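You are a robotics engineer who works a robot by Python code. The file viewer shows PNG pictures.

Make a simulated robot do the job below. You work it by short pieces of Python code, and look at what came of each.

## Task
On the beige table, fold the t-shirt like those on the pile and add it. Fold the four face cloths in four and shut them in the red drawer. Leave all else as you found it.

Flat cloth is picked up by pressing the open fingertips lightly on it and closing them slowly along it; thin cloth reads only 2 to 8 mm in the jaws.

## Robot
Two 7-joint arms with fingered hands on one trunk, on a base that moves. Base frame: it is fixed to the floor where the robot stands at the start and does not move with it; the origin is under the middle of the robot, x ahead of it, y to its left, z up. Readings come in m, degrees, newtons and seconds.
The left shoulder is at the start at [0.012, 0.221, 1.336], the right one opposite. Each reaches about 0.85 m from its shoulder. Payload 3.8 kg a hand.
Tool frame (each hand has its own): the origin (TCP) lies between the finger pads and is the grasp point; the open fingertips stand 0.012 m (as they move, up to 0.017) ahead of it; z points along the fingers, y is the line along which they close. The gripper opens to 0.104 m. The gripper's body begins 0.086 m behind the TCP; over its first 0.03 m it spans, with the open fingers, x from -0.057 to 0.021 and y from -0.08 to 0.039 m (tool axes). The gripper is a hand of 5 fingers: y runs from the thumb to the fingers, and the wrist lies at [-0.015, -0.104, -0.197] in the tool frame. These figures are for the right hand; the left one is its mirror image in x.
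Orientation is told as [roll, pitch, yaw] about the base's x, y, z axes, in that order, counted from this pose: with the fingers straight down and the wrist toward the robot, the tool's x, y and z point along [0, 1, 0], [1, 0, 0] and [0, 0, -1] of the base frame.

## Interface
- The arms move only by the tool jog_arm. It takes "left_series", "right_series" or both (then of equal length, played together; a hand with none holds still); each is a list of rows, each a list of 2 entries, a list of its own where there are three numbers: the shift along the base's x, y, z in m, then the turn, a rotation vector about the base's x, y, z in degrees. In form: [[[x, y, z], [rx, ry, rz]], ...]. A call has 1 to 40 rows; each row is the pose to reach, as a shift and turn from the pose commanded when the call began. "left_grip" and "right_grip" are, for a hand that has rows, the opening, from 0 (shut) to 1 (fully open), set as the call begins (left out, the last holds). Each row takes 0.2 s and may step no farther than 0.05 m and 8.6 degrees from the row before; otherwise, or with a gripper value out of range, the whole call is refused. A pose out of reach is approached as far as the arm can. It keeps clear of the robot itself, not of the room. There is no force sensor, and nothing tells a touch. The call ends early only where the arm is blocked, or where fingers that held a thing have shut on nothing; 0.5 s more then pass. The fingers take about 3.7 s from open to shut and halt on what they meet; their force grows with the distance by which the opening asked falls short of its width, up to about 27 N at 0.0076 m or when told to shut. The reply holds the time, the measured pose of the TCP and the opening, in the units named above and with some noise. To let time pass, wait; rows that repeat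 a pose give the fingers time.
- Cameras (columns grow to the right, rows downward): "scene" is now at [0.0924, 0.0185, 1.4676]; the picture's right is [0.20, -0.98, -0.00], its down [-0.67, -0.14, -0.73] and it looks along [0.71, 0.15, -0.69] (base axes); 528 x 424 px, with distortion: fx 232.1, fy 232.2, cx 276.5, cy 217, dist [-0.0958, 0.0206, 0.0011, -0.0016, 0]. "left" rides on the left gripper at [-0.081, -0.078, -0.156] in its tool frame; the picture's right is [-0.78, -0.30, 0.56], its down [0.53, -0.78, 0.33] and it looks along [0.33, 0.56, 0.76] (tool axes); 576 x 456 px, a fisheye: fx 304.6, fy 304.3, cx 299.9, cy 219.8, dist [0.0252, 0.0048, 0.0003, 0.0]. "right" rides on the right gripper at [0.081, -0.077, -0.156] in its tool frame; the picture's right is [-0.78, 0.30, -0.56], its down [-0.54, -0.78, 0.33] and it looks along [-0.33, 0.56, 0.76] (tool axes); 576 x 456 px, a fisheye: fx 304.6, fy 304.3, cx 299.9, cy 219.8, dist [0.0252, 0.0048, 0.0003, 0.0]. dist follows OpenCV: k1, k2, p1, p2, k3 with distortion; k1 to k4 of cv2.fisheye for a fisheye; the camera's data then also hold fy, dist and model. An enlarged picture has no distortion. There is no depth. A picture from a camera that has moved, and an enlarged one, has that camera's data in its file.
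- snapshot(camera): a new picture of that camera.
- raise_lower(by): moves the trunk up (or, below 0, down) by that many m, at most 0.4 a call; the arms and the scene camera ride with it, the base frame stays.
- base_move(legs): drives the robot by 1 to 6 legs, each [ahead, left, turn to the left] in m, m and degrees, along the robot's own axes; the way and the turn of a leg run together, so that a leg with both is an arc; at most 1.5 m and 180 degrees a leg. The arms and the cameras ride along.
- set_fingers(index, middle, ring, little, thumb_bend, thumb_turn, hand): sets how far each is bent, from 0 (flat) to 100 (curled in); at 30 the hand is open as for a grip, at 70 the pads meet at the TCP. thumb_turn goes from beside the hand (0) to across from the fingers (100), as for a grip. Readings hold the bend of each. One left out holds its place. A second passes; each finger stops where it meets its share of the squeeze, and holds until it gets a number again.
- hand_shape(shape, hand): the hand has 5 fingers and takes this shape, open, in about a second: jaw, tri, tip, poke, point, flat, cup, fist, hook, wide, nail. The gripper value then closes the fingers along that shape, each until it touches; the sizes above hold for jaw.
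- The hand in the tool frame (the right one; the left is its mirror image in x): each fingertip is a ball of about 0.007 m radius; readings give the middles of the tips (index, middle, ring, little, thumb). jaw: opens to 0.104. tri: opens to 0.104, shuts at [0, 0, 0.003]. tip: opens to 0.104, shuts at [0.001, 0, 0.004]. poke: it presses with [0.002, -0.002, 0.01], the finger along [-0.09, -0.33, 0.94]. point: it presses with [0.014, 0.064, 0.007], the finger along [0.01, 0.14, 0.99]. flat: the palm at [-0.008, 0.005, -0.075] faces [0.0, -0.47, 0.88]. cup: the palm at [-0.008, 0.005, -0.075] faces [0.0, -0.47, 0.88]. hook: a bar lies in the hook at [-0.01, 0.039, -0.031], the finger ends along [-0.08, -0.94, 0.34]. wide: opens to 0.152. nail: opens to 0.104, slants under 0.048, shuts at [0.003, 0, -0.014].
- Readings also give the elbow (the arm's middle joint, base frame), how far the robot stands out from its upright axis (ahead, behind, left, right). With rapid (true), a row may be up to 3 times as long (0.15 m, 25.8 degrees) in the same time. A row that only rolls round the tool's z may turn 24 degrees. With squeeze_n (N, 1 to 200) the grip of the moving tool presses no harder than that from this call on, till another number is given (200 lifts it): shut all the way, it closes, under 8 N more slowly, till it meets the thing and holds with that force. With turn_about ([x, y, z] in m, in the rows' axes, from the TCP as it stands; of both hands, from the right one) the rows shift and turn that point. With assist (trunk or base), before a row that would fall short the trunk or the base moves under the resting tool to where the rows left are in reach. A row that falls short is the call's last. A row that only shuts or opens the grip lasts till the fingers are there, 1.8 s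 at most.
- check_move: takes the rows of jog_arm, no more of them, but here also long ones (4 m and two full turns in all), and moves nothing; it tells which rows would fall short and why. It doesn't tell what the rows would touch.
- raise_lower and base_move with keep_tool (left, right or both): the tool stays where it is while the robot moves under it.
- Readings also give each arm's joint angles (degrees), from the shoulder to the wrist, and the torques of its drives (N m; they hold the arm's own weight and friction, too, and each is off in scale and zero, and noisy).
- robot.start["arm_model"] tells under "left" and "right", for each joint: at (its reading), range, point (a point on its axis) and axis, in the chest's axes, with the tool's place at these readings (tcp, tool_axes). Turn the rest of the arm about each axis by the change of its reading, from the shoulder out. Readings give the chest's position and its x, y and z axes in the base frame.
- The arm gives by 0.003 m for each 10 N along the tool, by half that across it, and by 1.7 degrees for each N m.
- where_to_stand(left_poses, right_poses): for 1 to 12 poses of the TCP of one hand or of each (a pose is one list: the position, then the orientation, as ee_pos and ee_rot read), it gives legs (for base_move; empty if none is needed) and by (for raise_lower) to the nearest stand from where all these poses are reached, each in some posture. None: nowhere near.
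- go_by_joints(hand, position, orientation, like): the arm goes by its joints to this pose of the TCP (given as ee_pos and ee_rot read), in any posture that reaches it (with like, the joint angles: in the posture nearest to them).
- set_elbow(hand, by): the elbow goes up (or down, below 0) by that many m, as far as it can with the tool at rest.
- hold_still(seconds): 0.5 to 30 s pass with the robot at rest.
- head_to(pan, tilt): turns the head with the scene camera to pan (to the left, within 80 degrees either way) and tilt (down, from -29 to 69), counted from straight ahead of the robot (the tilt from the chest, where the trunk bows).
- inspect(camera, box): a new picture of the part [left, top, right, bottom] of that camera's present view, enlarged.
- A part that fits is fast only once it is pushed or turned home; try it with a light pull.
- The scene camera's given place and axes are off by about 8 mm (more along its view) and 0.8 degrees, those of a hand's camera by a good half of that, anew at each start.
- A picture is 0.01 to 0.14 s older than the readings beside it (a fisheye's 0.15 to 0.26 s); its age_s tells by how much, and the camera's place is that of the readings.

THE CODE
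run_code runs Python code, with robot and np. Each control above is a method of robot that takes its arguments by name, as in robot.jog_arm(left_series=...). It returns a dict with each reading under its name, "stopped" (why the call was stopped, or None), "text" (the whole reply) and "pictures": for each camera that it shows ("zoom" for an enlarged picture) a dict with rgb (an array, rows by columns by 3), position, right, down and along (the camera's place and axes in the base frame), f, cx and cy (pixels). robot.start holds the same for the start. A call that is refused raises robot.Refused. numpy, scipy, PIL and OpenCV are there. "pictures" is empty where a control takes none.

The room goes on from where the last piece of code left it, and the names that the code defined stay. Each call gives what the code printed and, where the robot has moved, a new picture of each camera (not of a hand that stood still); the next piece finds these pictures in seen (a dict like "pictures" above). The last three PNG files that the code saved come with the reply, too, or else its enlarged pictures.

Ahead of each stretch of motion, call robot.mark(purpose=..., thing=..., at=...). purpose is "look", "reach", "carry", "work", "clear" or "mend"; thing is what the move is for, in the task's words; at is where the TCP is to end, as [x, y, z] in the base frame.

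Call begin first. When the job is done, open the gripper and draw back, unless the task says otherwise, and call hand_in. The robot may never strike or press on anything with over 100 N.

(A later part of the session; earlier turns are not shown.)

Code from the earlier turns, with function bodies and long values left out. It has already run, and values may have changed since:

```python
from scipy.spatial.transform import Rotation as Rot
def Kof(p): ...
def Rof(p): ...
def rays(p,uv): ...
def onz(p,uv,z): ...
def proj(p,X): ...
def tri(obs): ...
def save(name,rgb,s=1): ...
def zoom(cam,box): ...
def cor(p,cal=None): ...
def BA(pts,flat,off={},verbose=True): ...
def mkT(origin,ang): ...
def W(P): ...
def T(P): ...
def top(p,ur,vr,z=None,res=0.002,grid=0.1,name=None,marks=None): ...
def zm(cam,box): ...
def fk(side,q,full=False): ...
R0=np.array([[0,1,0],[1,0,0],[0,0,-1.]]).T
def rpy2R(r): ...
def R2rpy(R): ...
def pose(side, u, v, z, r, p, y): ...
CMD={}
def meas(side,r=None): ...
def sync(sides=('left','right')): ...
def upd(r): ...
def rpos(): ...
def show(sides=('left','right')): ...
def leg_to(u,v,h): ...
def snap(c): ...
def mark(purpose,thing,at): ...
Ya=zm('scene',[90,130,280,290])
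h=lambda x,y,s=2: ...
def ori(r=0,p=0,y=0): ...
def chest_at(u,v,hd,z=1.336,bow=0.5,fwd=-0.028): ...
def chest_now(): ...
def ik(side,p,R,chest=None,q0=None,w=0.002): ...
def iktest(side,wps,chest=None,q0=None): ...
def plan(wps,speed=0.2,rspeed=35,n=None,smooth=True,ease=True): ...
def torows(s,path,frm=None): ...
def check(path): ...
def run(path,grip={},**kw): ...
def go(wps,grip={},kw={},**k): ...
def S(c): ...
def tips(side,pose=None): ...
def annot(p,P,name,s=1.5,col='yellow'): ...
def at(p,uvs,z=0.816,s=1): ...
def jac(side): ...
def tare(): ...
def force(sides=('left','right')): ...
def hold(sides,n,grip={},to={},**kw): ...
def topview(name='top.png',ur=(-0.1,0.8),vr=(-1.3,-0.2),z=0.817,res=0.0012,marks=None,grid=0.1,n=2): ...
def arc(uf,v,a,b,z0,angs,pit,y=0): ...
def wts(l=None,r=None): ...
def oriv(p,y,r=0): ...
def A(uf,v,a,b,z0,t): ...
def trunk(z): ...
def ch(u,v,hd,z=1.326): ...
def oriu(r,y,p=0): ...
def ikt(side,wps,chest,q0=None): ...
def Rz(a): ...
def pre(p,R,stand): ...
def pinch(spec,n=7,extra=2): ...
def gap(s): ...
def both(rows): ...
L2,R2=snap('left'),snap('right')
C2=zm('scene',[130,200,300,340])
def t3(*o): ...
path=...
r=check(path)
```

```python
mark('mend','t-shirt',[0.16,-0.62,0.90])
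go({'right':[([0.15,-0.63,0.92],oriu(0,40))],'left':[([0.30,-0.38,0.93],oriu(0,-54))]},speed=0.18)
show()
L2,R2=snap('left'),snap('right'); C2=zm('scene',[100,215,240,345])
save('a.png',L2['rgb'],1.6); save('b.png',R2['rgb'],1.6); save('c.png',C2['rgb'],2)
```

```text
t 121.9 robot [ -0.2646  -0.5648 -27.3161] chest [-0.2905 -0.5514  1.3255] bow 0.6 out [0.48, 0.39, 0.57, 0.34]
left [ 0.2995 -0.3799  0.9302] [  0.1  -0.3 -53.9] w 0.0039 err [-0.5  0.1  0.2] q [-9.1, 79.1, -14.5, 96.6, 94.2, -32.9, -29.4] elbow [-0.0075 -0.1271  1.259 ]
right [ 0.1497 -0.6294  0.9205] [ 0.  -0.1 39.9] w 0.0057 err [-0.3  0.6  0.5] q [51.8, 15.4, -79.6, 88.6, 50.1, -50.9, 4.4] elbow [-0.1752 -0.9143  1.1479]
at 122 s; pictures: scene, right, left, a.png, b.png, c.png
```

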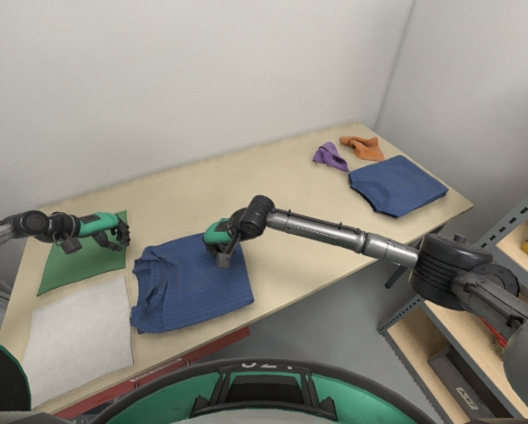

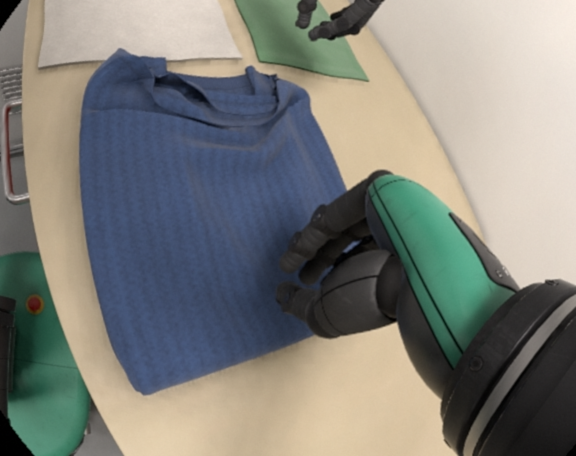

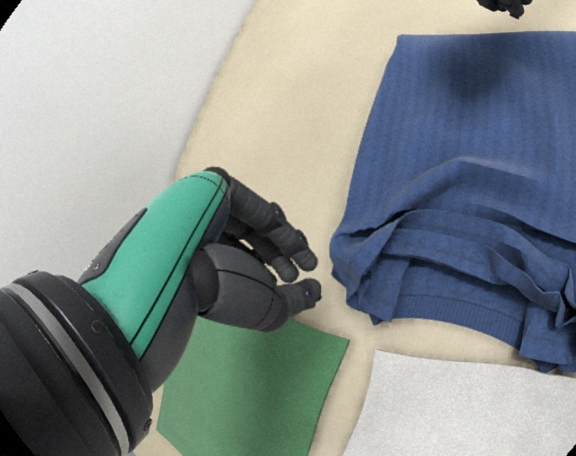

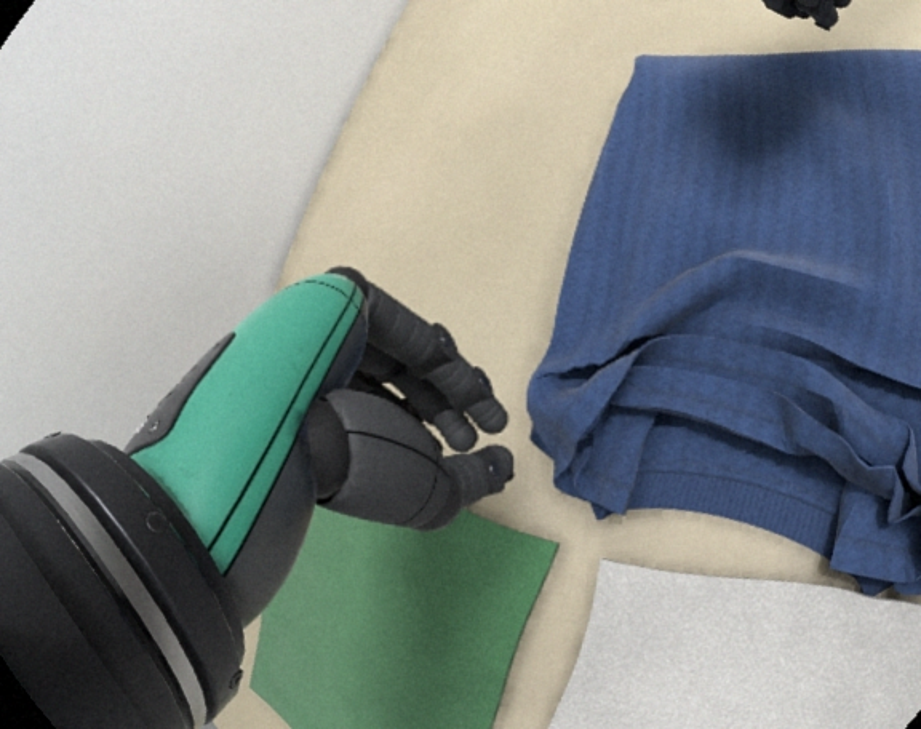

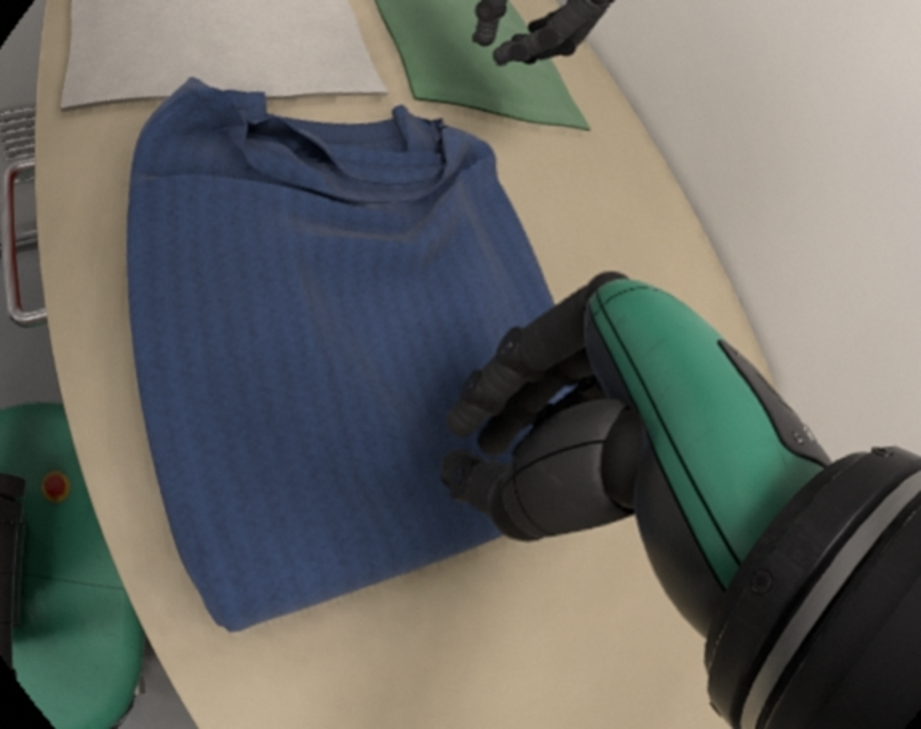

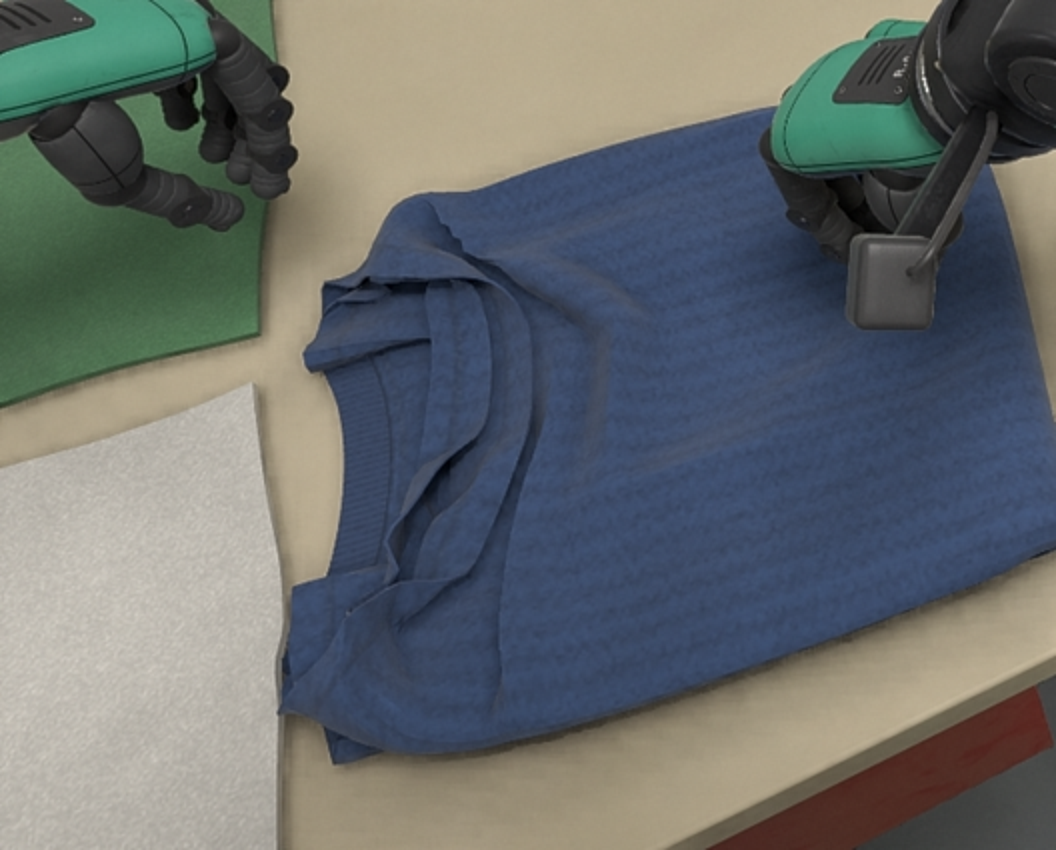

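```python
def tipmodel(side,w):
    sx=1 if side=='right' else -1
    y=w/2+0.007
    return np.array([[.006*sx,y,.004],[-.011*sx,y,.004],[-.0275*sx,y+.001,0],[-.043*sx,y+.002,-.013],[0,-y-.001,.003]])
def tcp_for(side,R,w,which,uv,zb):
    """TCP so that the mean of tips `which` is over uv and the lowest tip's bottom is at zb"""
    t=tipmodel(side,w)@R.T; m=t[which].mean(0)
    return np.array([uv[0]-m[0],uv[1]-m[1],zb+0.007-t[:,2].min()])
Rp=oriu(15,15); pin=tcp_for('right',Rp,0.02,[0,1,4],(0.175,-0.645),0.8215)
Rk=ori(0,15,-82); k=lambda uv,z: tcp_for('left',Rk,0.06,[1],uv,z)
print(pin,k((0.195,-0.53),0.83))
mark('mend','t-shirt',pin)
path=plan({'right':[(pin+[0,0,0.03],Rp),(pin,Rp)],'left':[(k((0.196,-0.52),0.885),Rk),(k((0.195,-0.53),0.85),Rk)]},speed=0.1)
r=check(path)
tare()
if 'every row' in r['text']:
    run(path,grip={'left':0.58,'right':0.2}); show(); force(); print(tips('left'),tips('right'))
    save('c.png',zm('scene',[100,190,270,345])['rgb'],2)
```

```text
[ 0.1694 -0.6457  0.8342] [ 0.1793 -0.4972  0.8504]
every row is in reach
left fingertips at the last pose, as now bent (base frame): [[1.008, 0.159, 0.865], [1.023, 0.167, 0.865], [1.038, 0.172, 0.868], [1.054, 0.176, 0.879], [1.005, 0.177, 0.87]]
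right fingertips at the last pose, as now bent (base frame): [[1.056, 0.036, 0.833], [1.065, 0.022, 0.829], [1.075, 0.009, 0.829], [1.087, -0.005, 0.836], [1.043, 0.02, 0.831]]
t 124.6 robot [ -0.2646  -0.5648 -27.3161] chest [-0.2908 -0.5511  1.3253] bow 0.6 out [0.5, 0.39, 0.54, 0.33]
left [ 0.1783 -0.4958  0.8704] [  0.   14.9 -81.8] w 0.06 err [-1.   1.4 -0. ] q [9.6, 58.3, -33.6, 106.2, 62.8, -59.7, -26.4] elbow [ 0.0011 -0.1826  1.164 ]
right [ 0.1699 -0.6445  0.8356] [14.6 -3.8 14.8] w 0.0216 err [0.5 1.2 1.4] q [39.8, 13.2, -74.5, 74.2, 42.1, -35.1, 21.8] elbow [-0.2046 -0.8874  1.105 ]
left dtq [ 0.03 -3.74 -0.95  3.15  0.   -0.03 -0.03] F [ 2.3  3.2 -0.7] z 0.8704 cmd 0.8704
right dtq [-2.43  1.38 -2.05  0.43 -0.19 -0.16  0.09] F [ 1.1 -0.9  2.6] z 0.8356 cmd 0.8342
[[ 0.1775 -0.5311  0.8566]
 [ 0.1946 -0.5278  0.8569]
 [ 0.2104 -0.5282  0.8599]
 [ 0.227  -0.5307  0.8712]
 [ 0.1731 -0.4589  0.8775]] [[ 0.1848 -0.6334  0.8342]
 [ 0.1892 -0.6501  0.8302]
 [ 0.1943 -0.6654  0.8303]
 [ 0.2005 -0.6827  0.8377]
 [ 0.152  -0.6484  0.8314]]
at 125 s; pictures: scene, right, left, c.png
```

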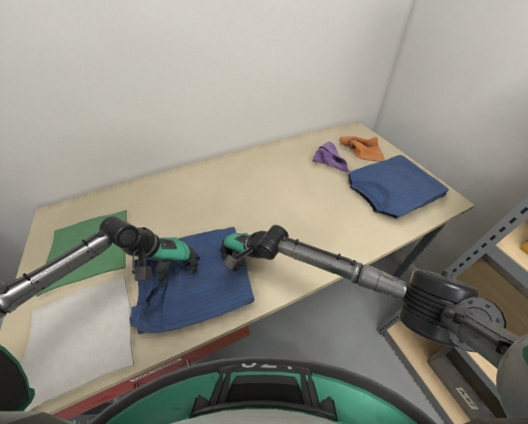

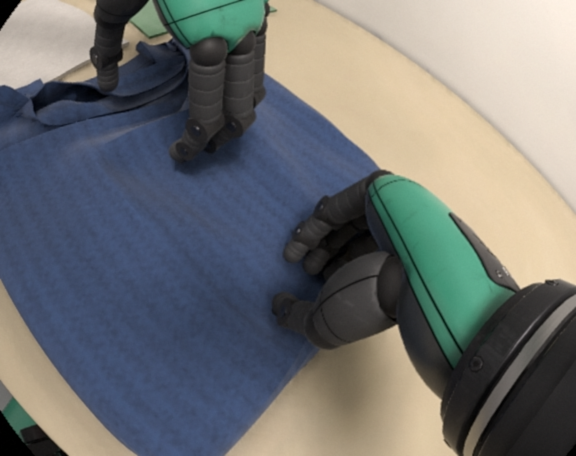

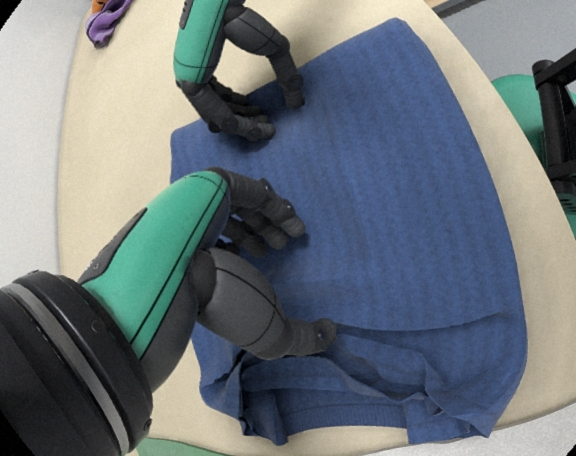

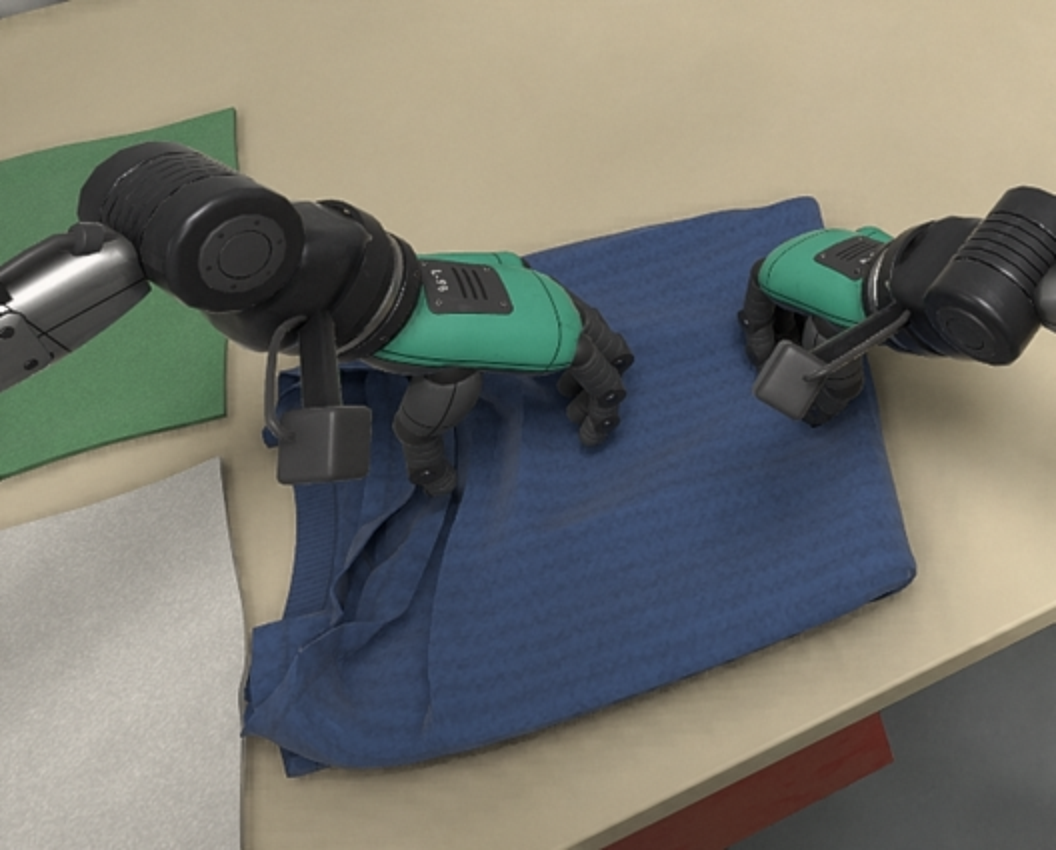

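```python
p2=pin-[0,0,0.003]
path=plan({'right':[(p2,Rp)]*5,'left':[(k((0.195,-0.522),0.831),Rk),(k((0.20,-0.47),0.830),Rk),(k((0.206,-0.41),0.827),Rk),(k((0.212,-0.365),0.827),Rk),(k((0.214,-0.35),0.86),Rk)]},speed=0.06)
for i in range(len(path['right'])): path['right'][i]=(p2,Rp)
r=check(path)
if 'every row' in r['text']:
    run(path); show(); force()
    save('c.png',zm('scene',[100,190,270,345])['rgb'],2)
    save('b.png',zm('right',[0,0,330,300])['rgb'],1.5)
```

```text
every row is in reach
left fingertips at the last pose, as now bent (base frame): [[0.977, 0.31, 0.867], [0.992, 0.318, 0.867], [1.007, 0.324, 0.871], [1.023, 0.327, 0.882], [0.948, 0.377, 0.888]]
right fingertips at the last pose, as now bent (base frame): [[1.062, 0.04, 0.83], [1.071, 0.027, 0.826], [1.081, 0.014, 0.826], [1.093, 0.0, 0.834], [1.036, 0.016, 0.828]]
t 129.0 robot [ -0.2646  -0.5648 -27.3161] chest [-0.291  -0.5507  1.3255] bow 0.6 out [0.5, 0.39, 0.57, 0.33]
left [ 0.1974 -0.3158  0.8801] [  0.1  14.9 -81.7] w 0.0603 err [-0.9  1.4 -0.3] q [-16.9, 92.2, -24.1, 101.6, 108.1, -34.3, -59.7] elbow [ 0.0031 -0.1245  1.3159]
right [ 0.1701 -0.6439  0.8347] [14.6 -3.9 14.7] w 0.0212 err [0.7 1.8 3.5] q [39.7, 13.0, -74.5, 74.0, 41.8, -34.9, 21.8] elbow [-0.2051 -0.8864  1.104 ]
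left dtq [-1.12 -0.33 -1.04 -1.08  0.08 -0.39  0.  ] F [ 1.  -1.7  1.3] z 0.8801 cmd 0.8804
right dtq [-3.49  1.95 -3.15 -0.87 -0.28 -0.58 -0.07] F [ 0.4 -1.1  6.4] z 0.8347 cmd 0.8312
at 129 s; pictures: scene, left, c.png, b.png
```

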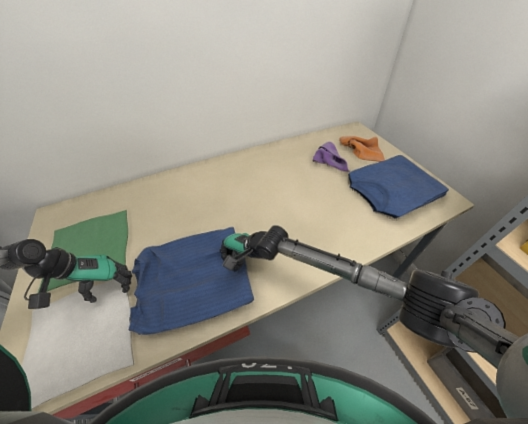

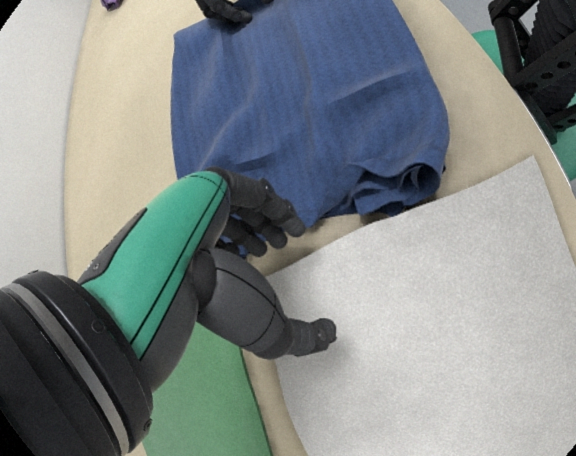

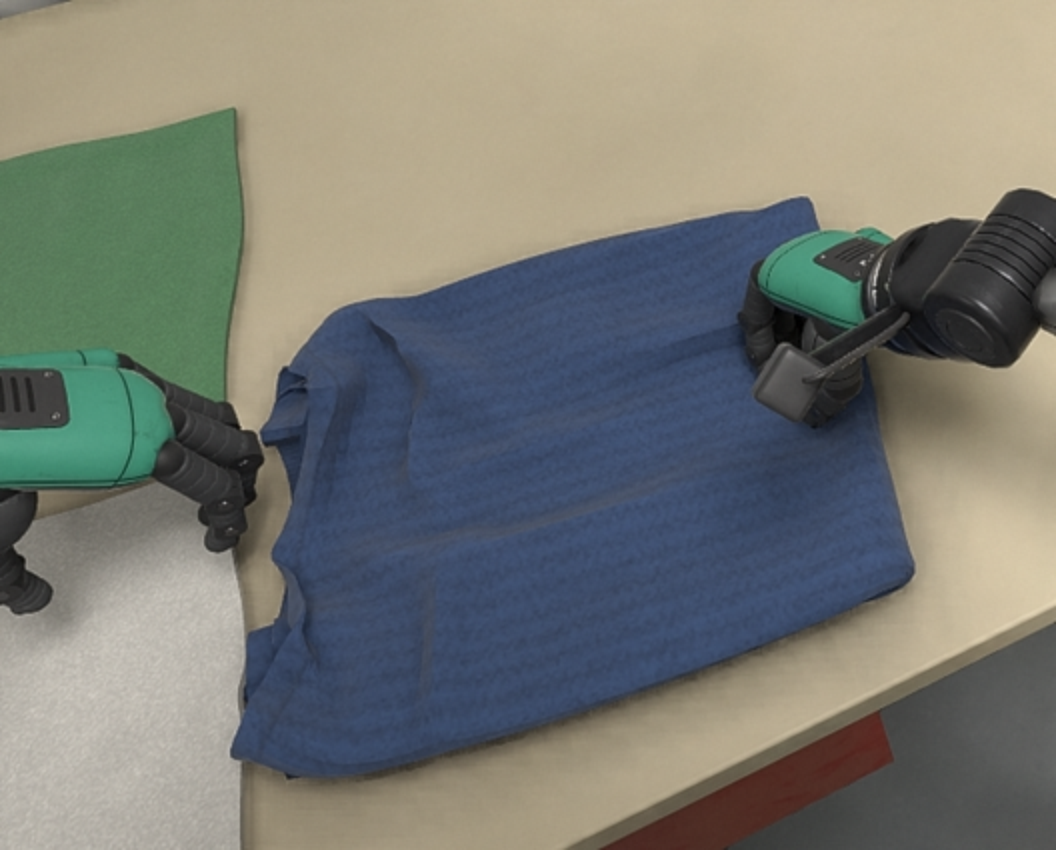

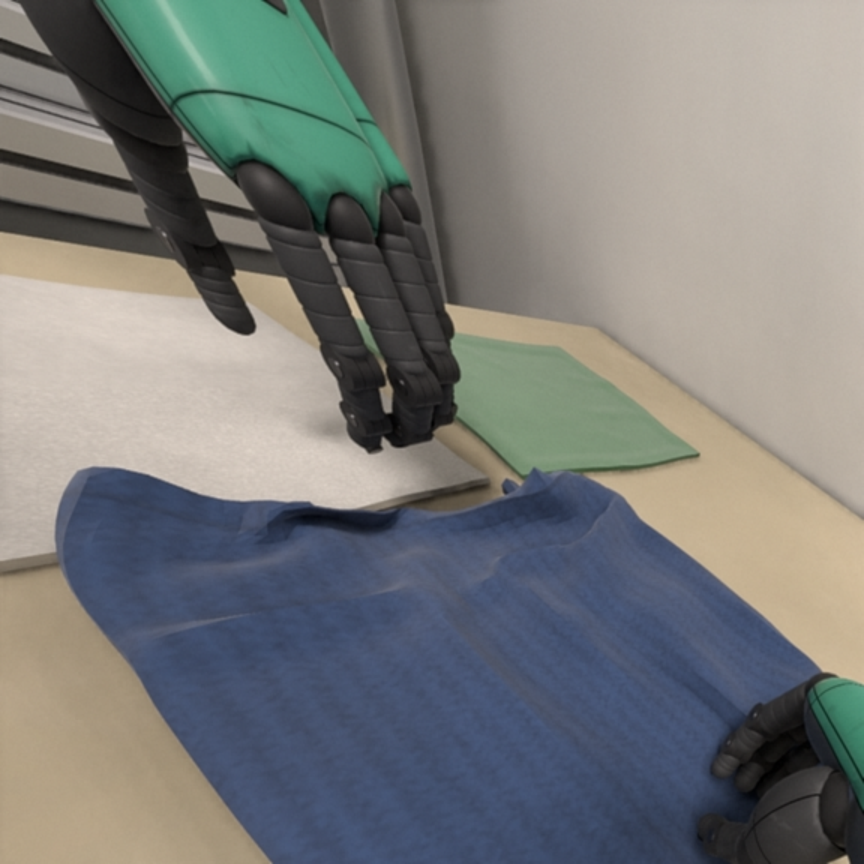

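```python
Rk=ori(0,15,-75)
path=plan({'right':[(p2,Rp)]*6,'left':[(k((0.26,-0.44),0.875),Rk),(k((0.285,-0.51),0.85),Rk),(k((0.288,-0.495),0.833),Rk),(k((0.295,-0.44),0.831),Rk),(k((0.30,-0.38),0.830),Rk),(k((0.30,-0.365),0.87),Rk)]},speed=0.08)
r=check(path)
if 'every row' in r['text']:
    run(path); show(); force()
    save('c.png',zm('scene',[100,190,270,345])['rgb'],2)
    save('b.png',zm('left',[250,100,576,400])['rgb'],1.5)
```

```text
every row is in reach
left fingertips at the last pose, as now bent (base frame): [[1.064, 0.324, 0.877], [1.078, 0.334, 0.877], [1.092, 0.341, 0.881], [1.108, 0.346, 0.892], [1.027, 0.386, 0.898]]
right fingertips at the last pose, as now bent (base frame): [[1.062, 0.04, 0.83], [1.072, 0.028, 0.826], [1.081, 0.014, 0.826], [1.093, 0.0, 0.834], [1.036, 0.016, 0.828]]
t 134.2 robot [ -0.2646  -0.5648 -27.3161] chest [-0.2909 -0.5508  1.3255] bow 0.6 out [0.5, 0.39, 0.55, 0.33]
left [ 0.2798 -0.3335  0.8911] [ -0.1  14.9 -74.9] w 0.0603 err [-0.6  0.8  0.7] q [3.5, 69.2, -19.6, 85.8, 87.7, -58.3, -52.2] elbow [-0.0005 -0.1487  1.2142]
right [ 0.1704 -0.6441  0.8348] [14.5 -3.9 14.7] w 0.0216 err [1.  1.7 3.6] q [39.7, 13.0, -74.5, 74.0, 41.7, -34.9, 21.8] elbow [-0.2051 -0.8864  1.104 ]
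left dtq [ 0.58  0.04 -0.43  1.18  0.16 -0.33 -0.02] F [ 1.8  0.4 -2.2] z 0.8911 cmd 0.8904
right dtq [-3.84  2.6  -3.42 -1.01 -0.31 -0.67 -0.04] F [ 0.9 -0.7  6.6] z 0.8348 cmd 0.8312
at 134 s; pictures: scene, left, c.png, b.png
```

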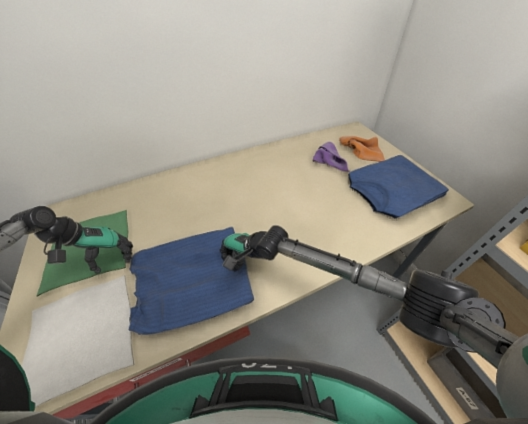

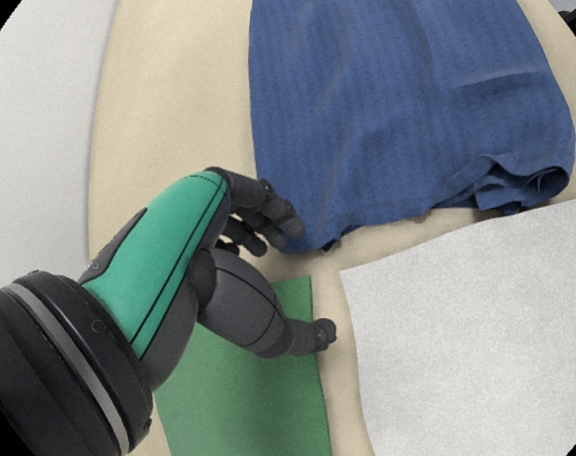

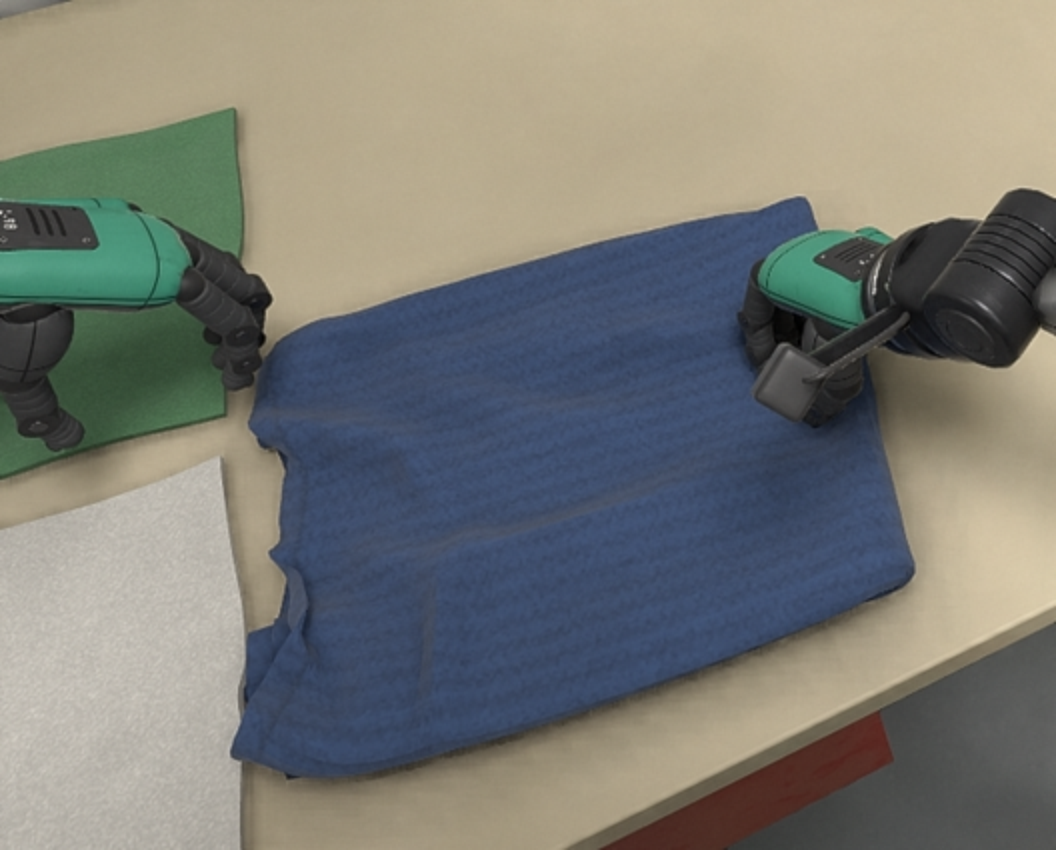

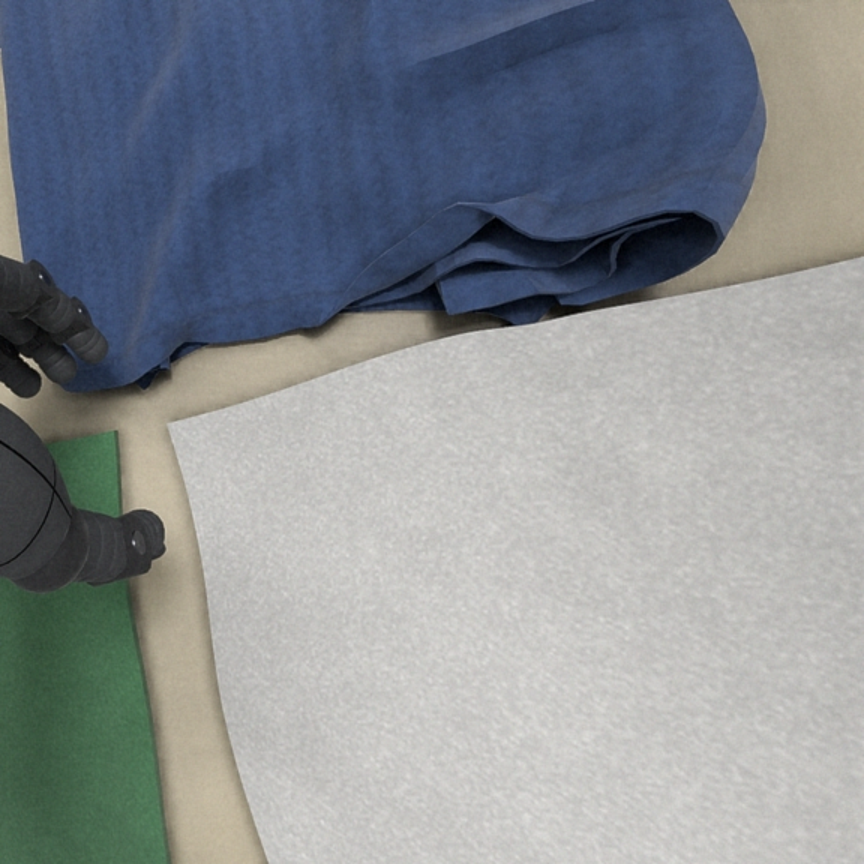

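```python
topview(ur=(-0.05,0.45),vr=(-0.8,-0.25),z=0.826,res=0.0007,grid=0.05,n=1);
def edgeR(p,b,yaw=0):  # pitch p about v axis, after tilting the fingers to the right by b about the closing axis
    return Rz(yaw)@Rot.from_euler('y',p,degrees=True).as_matrix()@Rot.from_euler('x',-b,degrees=True).as_matrix()@R0
for (u,v,hd,z) in ((-0.175,-0.95,-15,1.326),(-0.175,-0.95,-15,1.2),(-0.175,-0.96,-25,1.2),(-0.175,-0.96,-10,1.15)):
    print(u,v,hd,z)
    ikt('left',[([0.10,-1.257,1.11],edgeR(-15,35)),([0.2,-1.257,1.0],edgeR(0,35)),([0.315,-1.257,0.885],edgeR(10,35))],ch(u,v,hd,z),[40,0,-40,90,20,-60,0])
    ikt('right',[([0.10,-1.51,1.11],edgeR(-15,15)),([0.2,-1.51,1.0],edgeR(0,15)),([0.315,-1.51,0.885],edgeR(10,15))],ch(u,v,hd,z),[40,10,0,100,0,-80,0])
```

```text
-0.175 -0.95 -15 1.326
  l [ 0.1   -1.257  1.11 ] err 0mm 0deg [ 10 -16 -65 109 -42 -81  78] elb [-0.08 -0.85  1.06] wr [-0.04 -1.13  1.23]
  l [ 0.2   -1.257  1.   ] err 0mm 0deg [ 15 -14 -47  92 -20 -67  76] elb [-0.04 -0.85  1.06] wr [ 0.1  -1.13  1.15]
  l [ 0.315 -1.257  0.885] err 0mm 0deg [ 34 -16 -34  50  -1 -45  70] elb [ 0.03 -0.88  1.11] wr [ 0.24 -1.13  1.05]
  r [ 0.1  -1.51  1.11] err 0mm 0deg [  8  14  44 122  39 -91 -45] elb [-0.19 -1.27  1.05] wr [-0.05 -1.47  1.27]
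  r [ 0.2  -1.51  1.  ] err 0mm 0deg [ 18  14  24  96  19 -81 -42] elb [-0.14 -1.28  1.07] wr [ 0.1  -1.47  1.19]
  r [ 0.315 -1.51   0.885] err 0mm 0deg [ 46  13  12  40   6 -56 -41] elb [-0.03 -1.3   1.15] wr [ 0.25 -1.47  1.09]
-0.175 -0.95 -15 1.2
  l [ 0.1   -1.257  1.11 ] err 0mm 0deg [  46  -20  -67  113  -20 -109   85] elb [ 0.06 -0.91  1.  ] wr [-0.04 -1.13  1.23]
  l [ 0.2   -1.257  1.   ] err 0mm 0deg [ 38 -10 -54 104  -7 -91  84] elb [ 0.06 -0.86  0.97] wr [ 0.1  -1.13  1.15]
  l [ 0.315 -1.257  0.885] err 0mm 0deg [ 41  -8 -43  76   7 -68  77] elb [ 0.08 -0.85  0.98] wr [ 0.24 -1.13  1.05]
  r [ 0.1  -1.51  1.11] err 0mm 0deg [  31   25   43  124   39 -112  -36] elb [-0.11 -1.34  0.97] wr [-0.05 -1.47  1.27]
  r [ 0.2  -1.51  1.  ] err 0mm 0deg [ 31  23  22 106  24 -99 -35] elb [-0.1  -1.33  0.97] wr [ 0.1  -1.47  1.19]
  r [ 0.315 -1.51   0.885] err 0mm 0deg [ 45  18   7  68  12 -81 -35] elb [-0.03 -1.31  1.01] wr [ 0.25 -1.47  1.09]
-0.175 -0.96 -25 1.2
  l [ 0.1   -1.257  1.11 ] err 0mm 0deg [  32  -20  -61  121  -38 -109   73] elb [ 0.02 -0.94  0.97] wr [-0.04 -1.13  1.23]
  l [ 0.2   -1.257  1.   ] err 0mm 0deg [ 24 -12 -42 114 -20 -92  73] elb [ 0.02 -0.9   0.94] wr [ 0.1  -1.13  1.15]
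  l [ 0.315 -1.257  0.885] err 0mm 0deg [ 29  -8 -26  89  -3 -73  68] elb [ 0.05 -0.88  0.95] wr [ 0.24 -1.13  1.05]
  r [ 0.1  -1.51  1.11] err 0mm 0deg [  35   22   26  120   39 -106  -32] elb [-0.15 -1.35  0.98] wr [-0.05 -1.47  1.27]
  r [ 0.2  -1.51  1.  ] err 0mm 0deg [ 38  19   7  99  24 -95 -32] elb [-0.12 -1.34  0.99] wr [ 0.1  -1.47  1.19]
  r [ 0.315 -1.51   0.885] err 0mm 0deg [ 56  10  -5  54  12 -75 -33] elb [-0.04 -1.32  1.04] wr [ 0.25 -1.47  1.09]
-0.175 -0.96 -10 1.15
  l [ 0.1   -1.257  1.11 ] err 9mm 2deg [  66  -20  -67  113    0 -112   96] elb [ 0.11 -0.91  1.02] wr [-0.03 -1.13  1.22]
  l [ 0.2   -1.257  1.   ] err 0mm 0deg [ 55  -9 -61 104   8 -96  94] elb [ 0.11 -0.86  0.97] wr [ 0.1  -1.13  1.15]
  l [ 0.315 -1.257  0.885] err 0mm 0deg [ 53  -6 -54  79  18 -73  84] elb [ 0.11 -0.84  0.96] wr [ 0.24 -1.13  1.05]
  r [ 0.1  -1.51  1.11] err 0mm 0deg [  24   42   50  126   55 -112  -22] elb [-0.13 -1.41  0.96] wr [-0.05 -1.47  1.27]
  r [ 0.2  -1.51  1.  ] err 0mm 0deg [  25   42   24  112   41 -101  -20] elb [-0.12 -1.4   0.96] wr [ 0.1  -1.47  1.19]
  r [ 0.315 -1.51   0.885] err 0mm 0deg [ 42  33   1  81  26 -88 -24] elb [-0.04 -1.37  0.96] wr [ 0.25 -1.47  1.09]
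at 134 s; pictures: top.png
```

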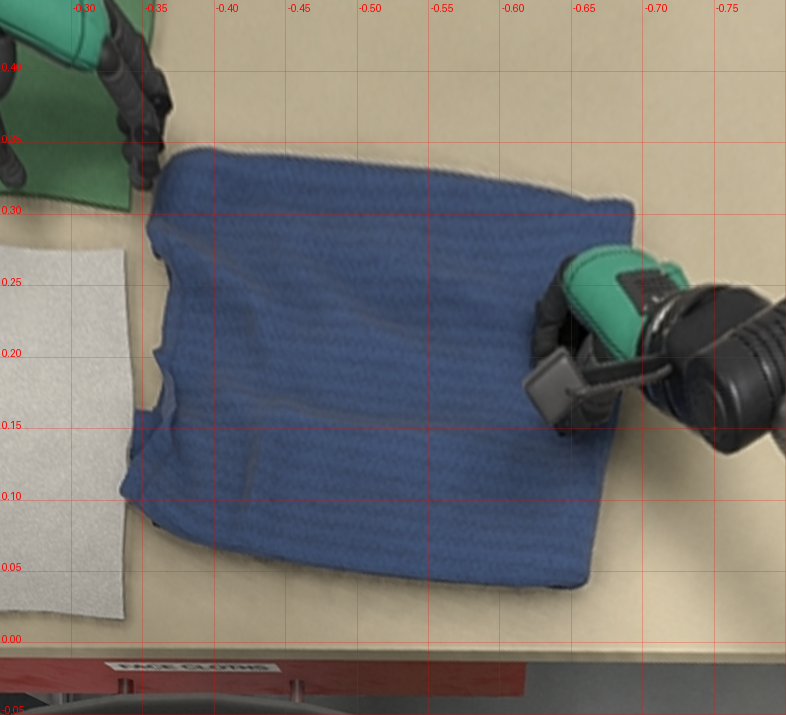

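```python
Rq=ori(0,0,-60); ql=tcp_for('left',Rq,0.04,[0,1,4],(0.135,-0.425),0.826)
mark('reach','t-shirt',ql)
pr=pin-[0,0,0.0005]
path=plan({'left':[(ql+[0.01,0.005,0.04],Rq),(ql,Rq)],'right':[(pr,Rp),(pr,Rp)]},speed=0.1); r=check(path)
run(path,grip={'left':0.38}); force(); show()
def rigid(side,O,O2,ang,f):
    p,R=BASE[side]; O=np.r_[O,0]; O2=np.r_[O2,0]; D=Rz(ang*f)
    return (O+(O2-O)*f+D@(p-O), D@R)
BASE=dict(CMD)
mark('carry','t-shirt',rigid('left',(0.04,-0.66),(-0.034,-0.86),6.5,1)[0])
go({s:[rigid(s,(0.04,-0.66),(-0.034,-0.86),6.5,0.25)] for s in BASE},speed=0.06); force()
save('c.png',zm('scene',[100,190,300,345])['rgb'],2)
save('b.png',zm('left',[250,150,576,456])['rgb'],1.3)
```

```text
every row is in reach
left fingertips at the last pose, as now bent (base frame): [[0.96, 0.197, 0.833], [0.971, 0.21, 0.833], [0.982, 0.221, 0.837], [0.994, 0.232, 0.849], [0.906, 0.249, 0.834]]
right fingertips at the last pose, as now bent (base frame): [[1.062, 0.04, 0.833], [1.071, 0.027, 0.829], [1.081, 0.014, 0.828], [1.093, 0.0, 0.836], [1.036, 0.016, 0.83]]
left dtq [-4.56 -2.02 -3.22  1.23 -0.22 -0.24 -0.02] F [4.8 0.7 6.7] z 0.8384 cmd 0.837
right dtq [-2.86  1.59 -2.38 -0.69 -0.29 -0.34 -0.07] F [-0.6 -1.1  5.6] z 0.8356 cmd 0.8337
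t 137.1 robot [ -0.2646  -0.5648 -27.3161] chest [-0.2911 -0.551   1.3263] bow 0.6 out [0.5, 0.39, 0.58, 0.33]
left [ 0.1287 -0.4178  0.8384] [  0.   -0.1 -60.1] w 0.0382 err [-0.5  0.5  1.4] q [-4.6, 85.7, -49.9, 115.3, 17.9, -10.1, 43.2] elbow [-0.008  -0.1228  1.28  ]
right [ 0.1697 -0.6448  0.8356] [14.6 -3.8 14.7] w 0.0207 err [0.3 1.  1.9] q [39.7, 13.1, -74.5, 74.0, 41.9, -34.9, 21.7] elbow [-0.2057 -0.887   1.1049]
left dtq [-4.66 -3.55 -3.7   2.18 -0.15 -0.05 -0.05] F [5.2 3.1 7.6] z 0.8382 cmd 0.837
right dtq [-2.47  3.39 -1.61 -0.39 -0.12 -0.4  -0.07] F [3.3 1.8 1.1] z 0.8356 cmd 0.8337
at 139 s; pictures: scene, right, left, c.png, b.png
```

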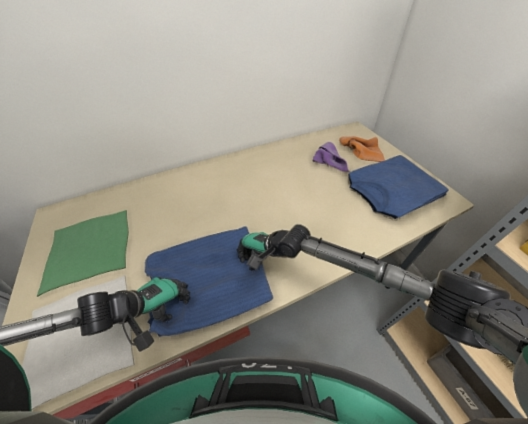

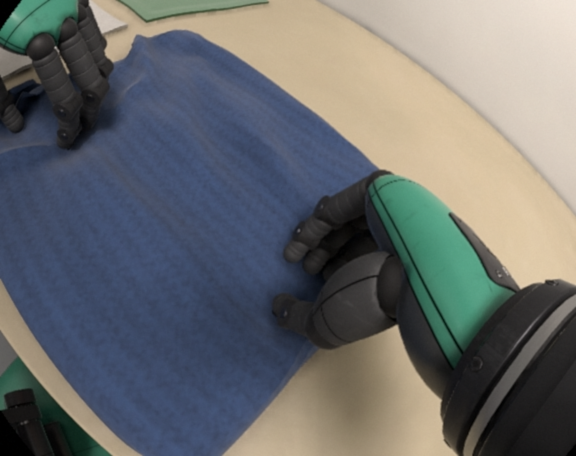

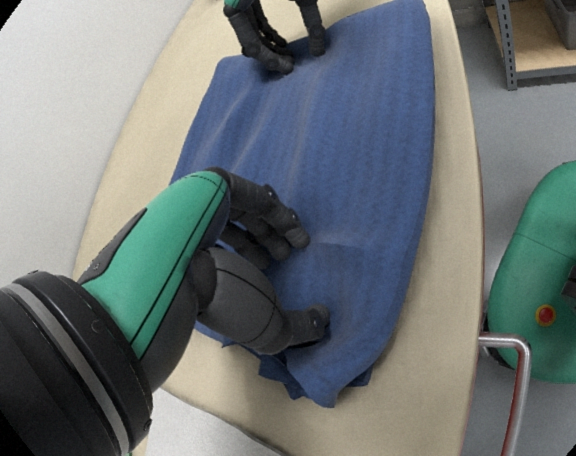

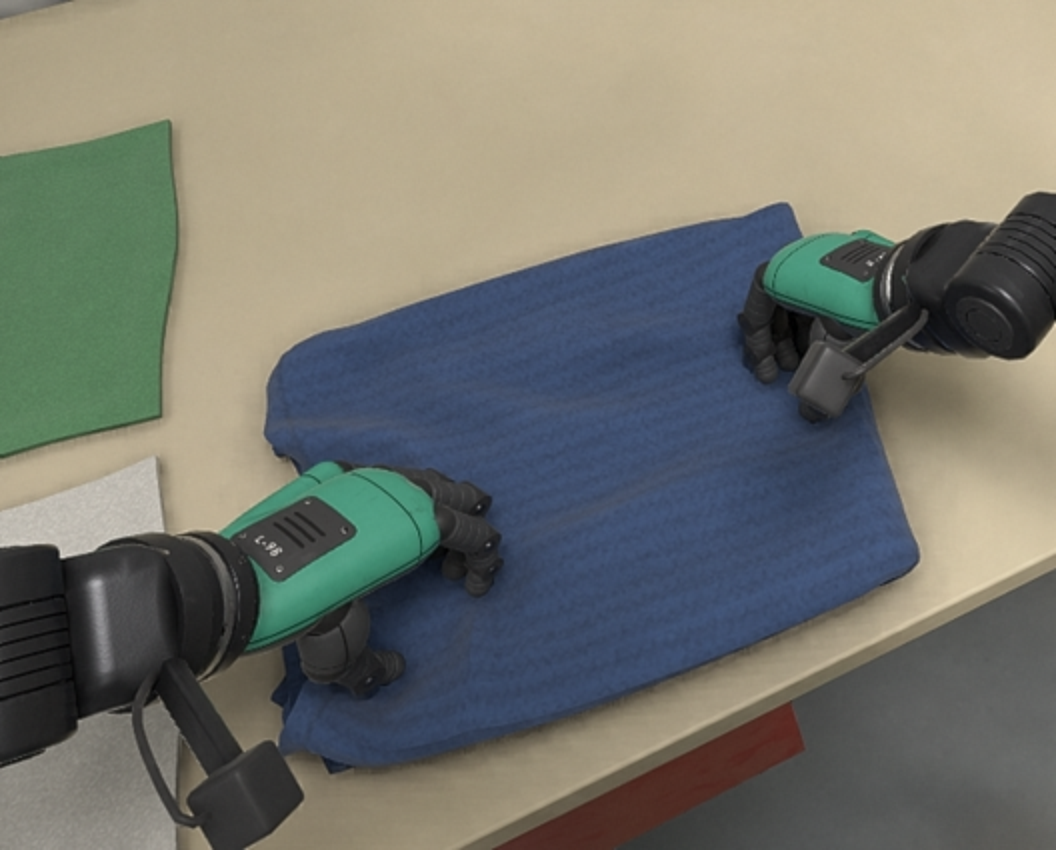

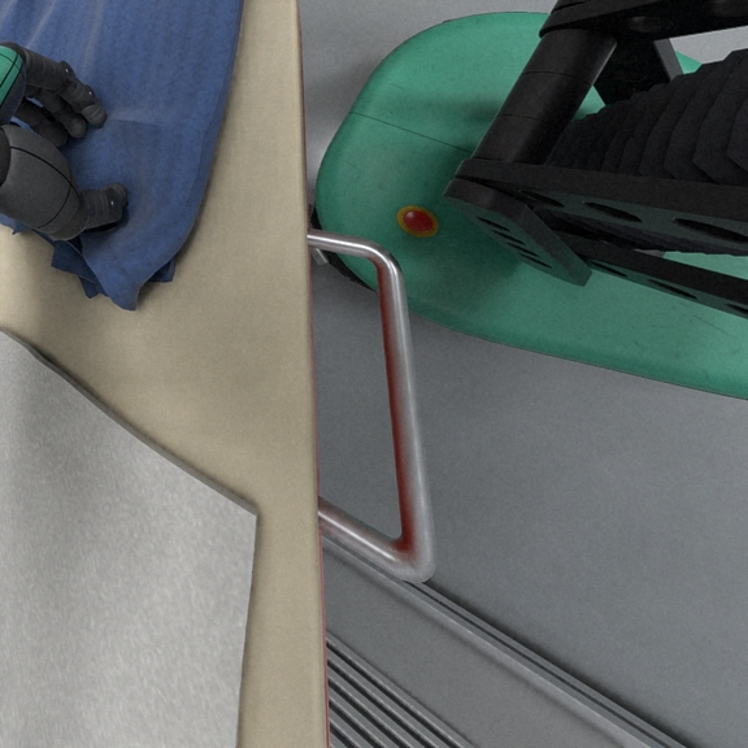

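```python
path=plan({s:[rigid(s,(0.04,-0.66),(-0.034,-0.86),6.5,1)] for s in BASE},speed=0.08); r=check(path)
if 'every row' in r['text']:
    run(path); force(); show()
    topview(ur=(-0.12,0.38),vr=(-1.0,-0.4),z=0.824,res=0.0007,grid=0.05,n=1);
    save('b.png',snap('left')['rgb'],1.5)
```

```text
every row is in reach
left fingertips at the last pose, as now bent (base frame): [[0.924, -0.01, 0.833], [0.934, 0.005, 0.834], [0.943, 0.017, 0.837], [0.953, 0.03, 0.849], [0.882, 0.026, 0.834]]
right fingertips at the last pose, as now bent (base frame): [[1.052, -0.158, 0.833], [1.063, -0.171, 0.829], [1.074, -0.183, 0.828], [1.087, -0.196, 0.836], [1.028, -0.187, 0.83]]
left dtq [-4.24 -7.57 -4.85  4.19 -0.26 -0.11 -0.05] F [ 8.1 -0.5 -5.9] z 0.8383 cmd 0.837
right dtq [-2.99  7.43 -1.47 -1.96 -0.13 -0.46 -0.06] F [ 6.8  6.  -1.1] z 0.8356 cmd 0.8337
t 141.9 robot [ -0.2646  -0.5648 -27.3161] chest [-0.2907 -0.5507  1.3254] bow 0.6 out [0.52, 0.39, 0.5, 0.46]
left [ 0.0272 -0.6092  0.8383] [  0.1  -0.4 -53.7] w 0.0336 err [-0.1  0.6  1.3] q [-1.2, 48.6, -53.6, 123.1, -0.4, -51.3, 44.4] elbow [-0.0512 -0.1976  1.1142]
right [ 0.0932 -0.8294  0.8356] [14.7 -3.9 21.1] w 0.0223 err [0.2 1.7 1.9] q [41.2, 40.5, -73.2, 82.5, 84.8, -31.7, -21.1] elbow [-0.2888 -0.9902  1.148 ]
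at 142 s; pictures: scene, right, left, top.png, b.png
```

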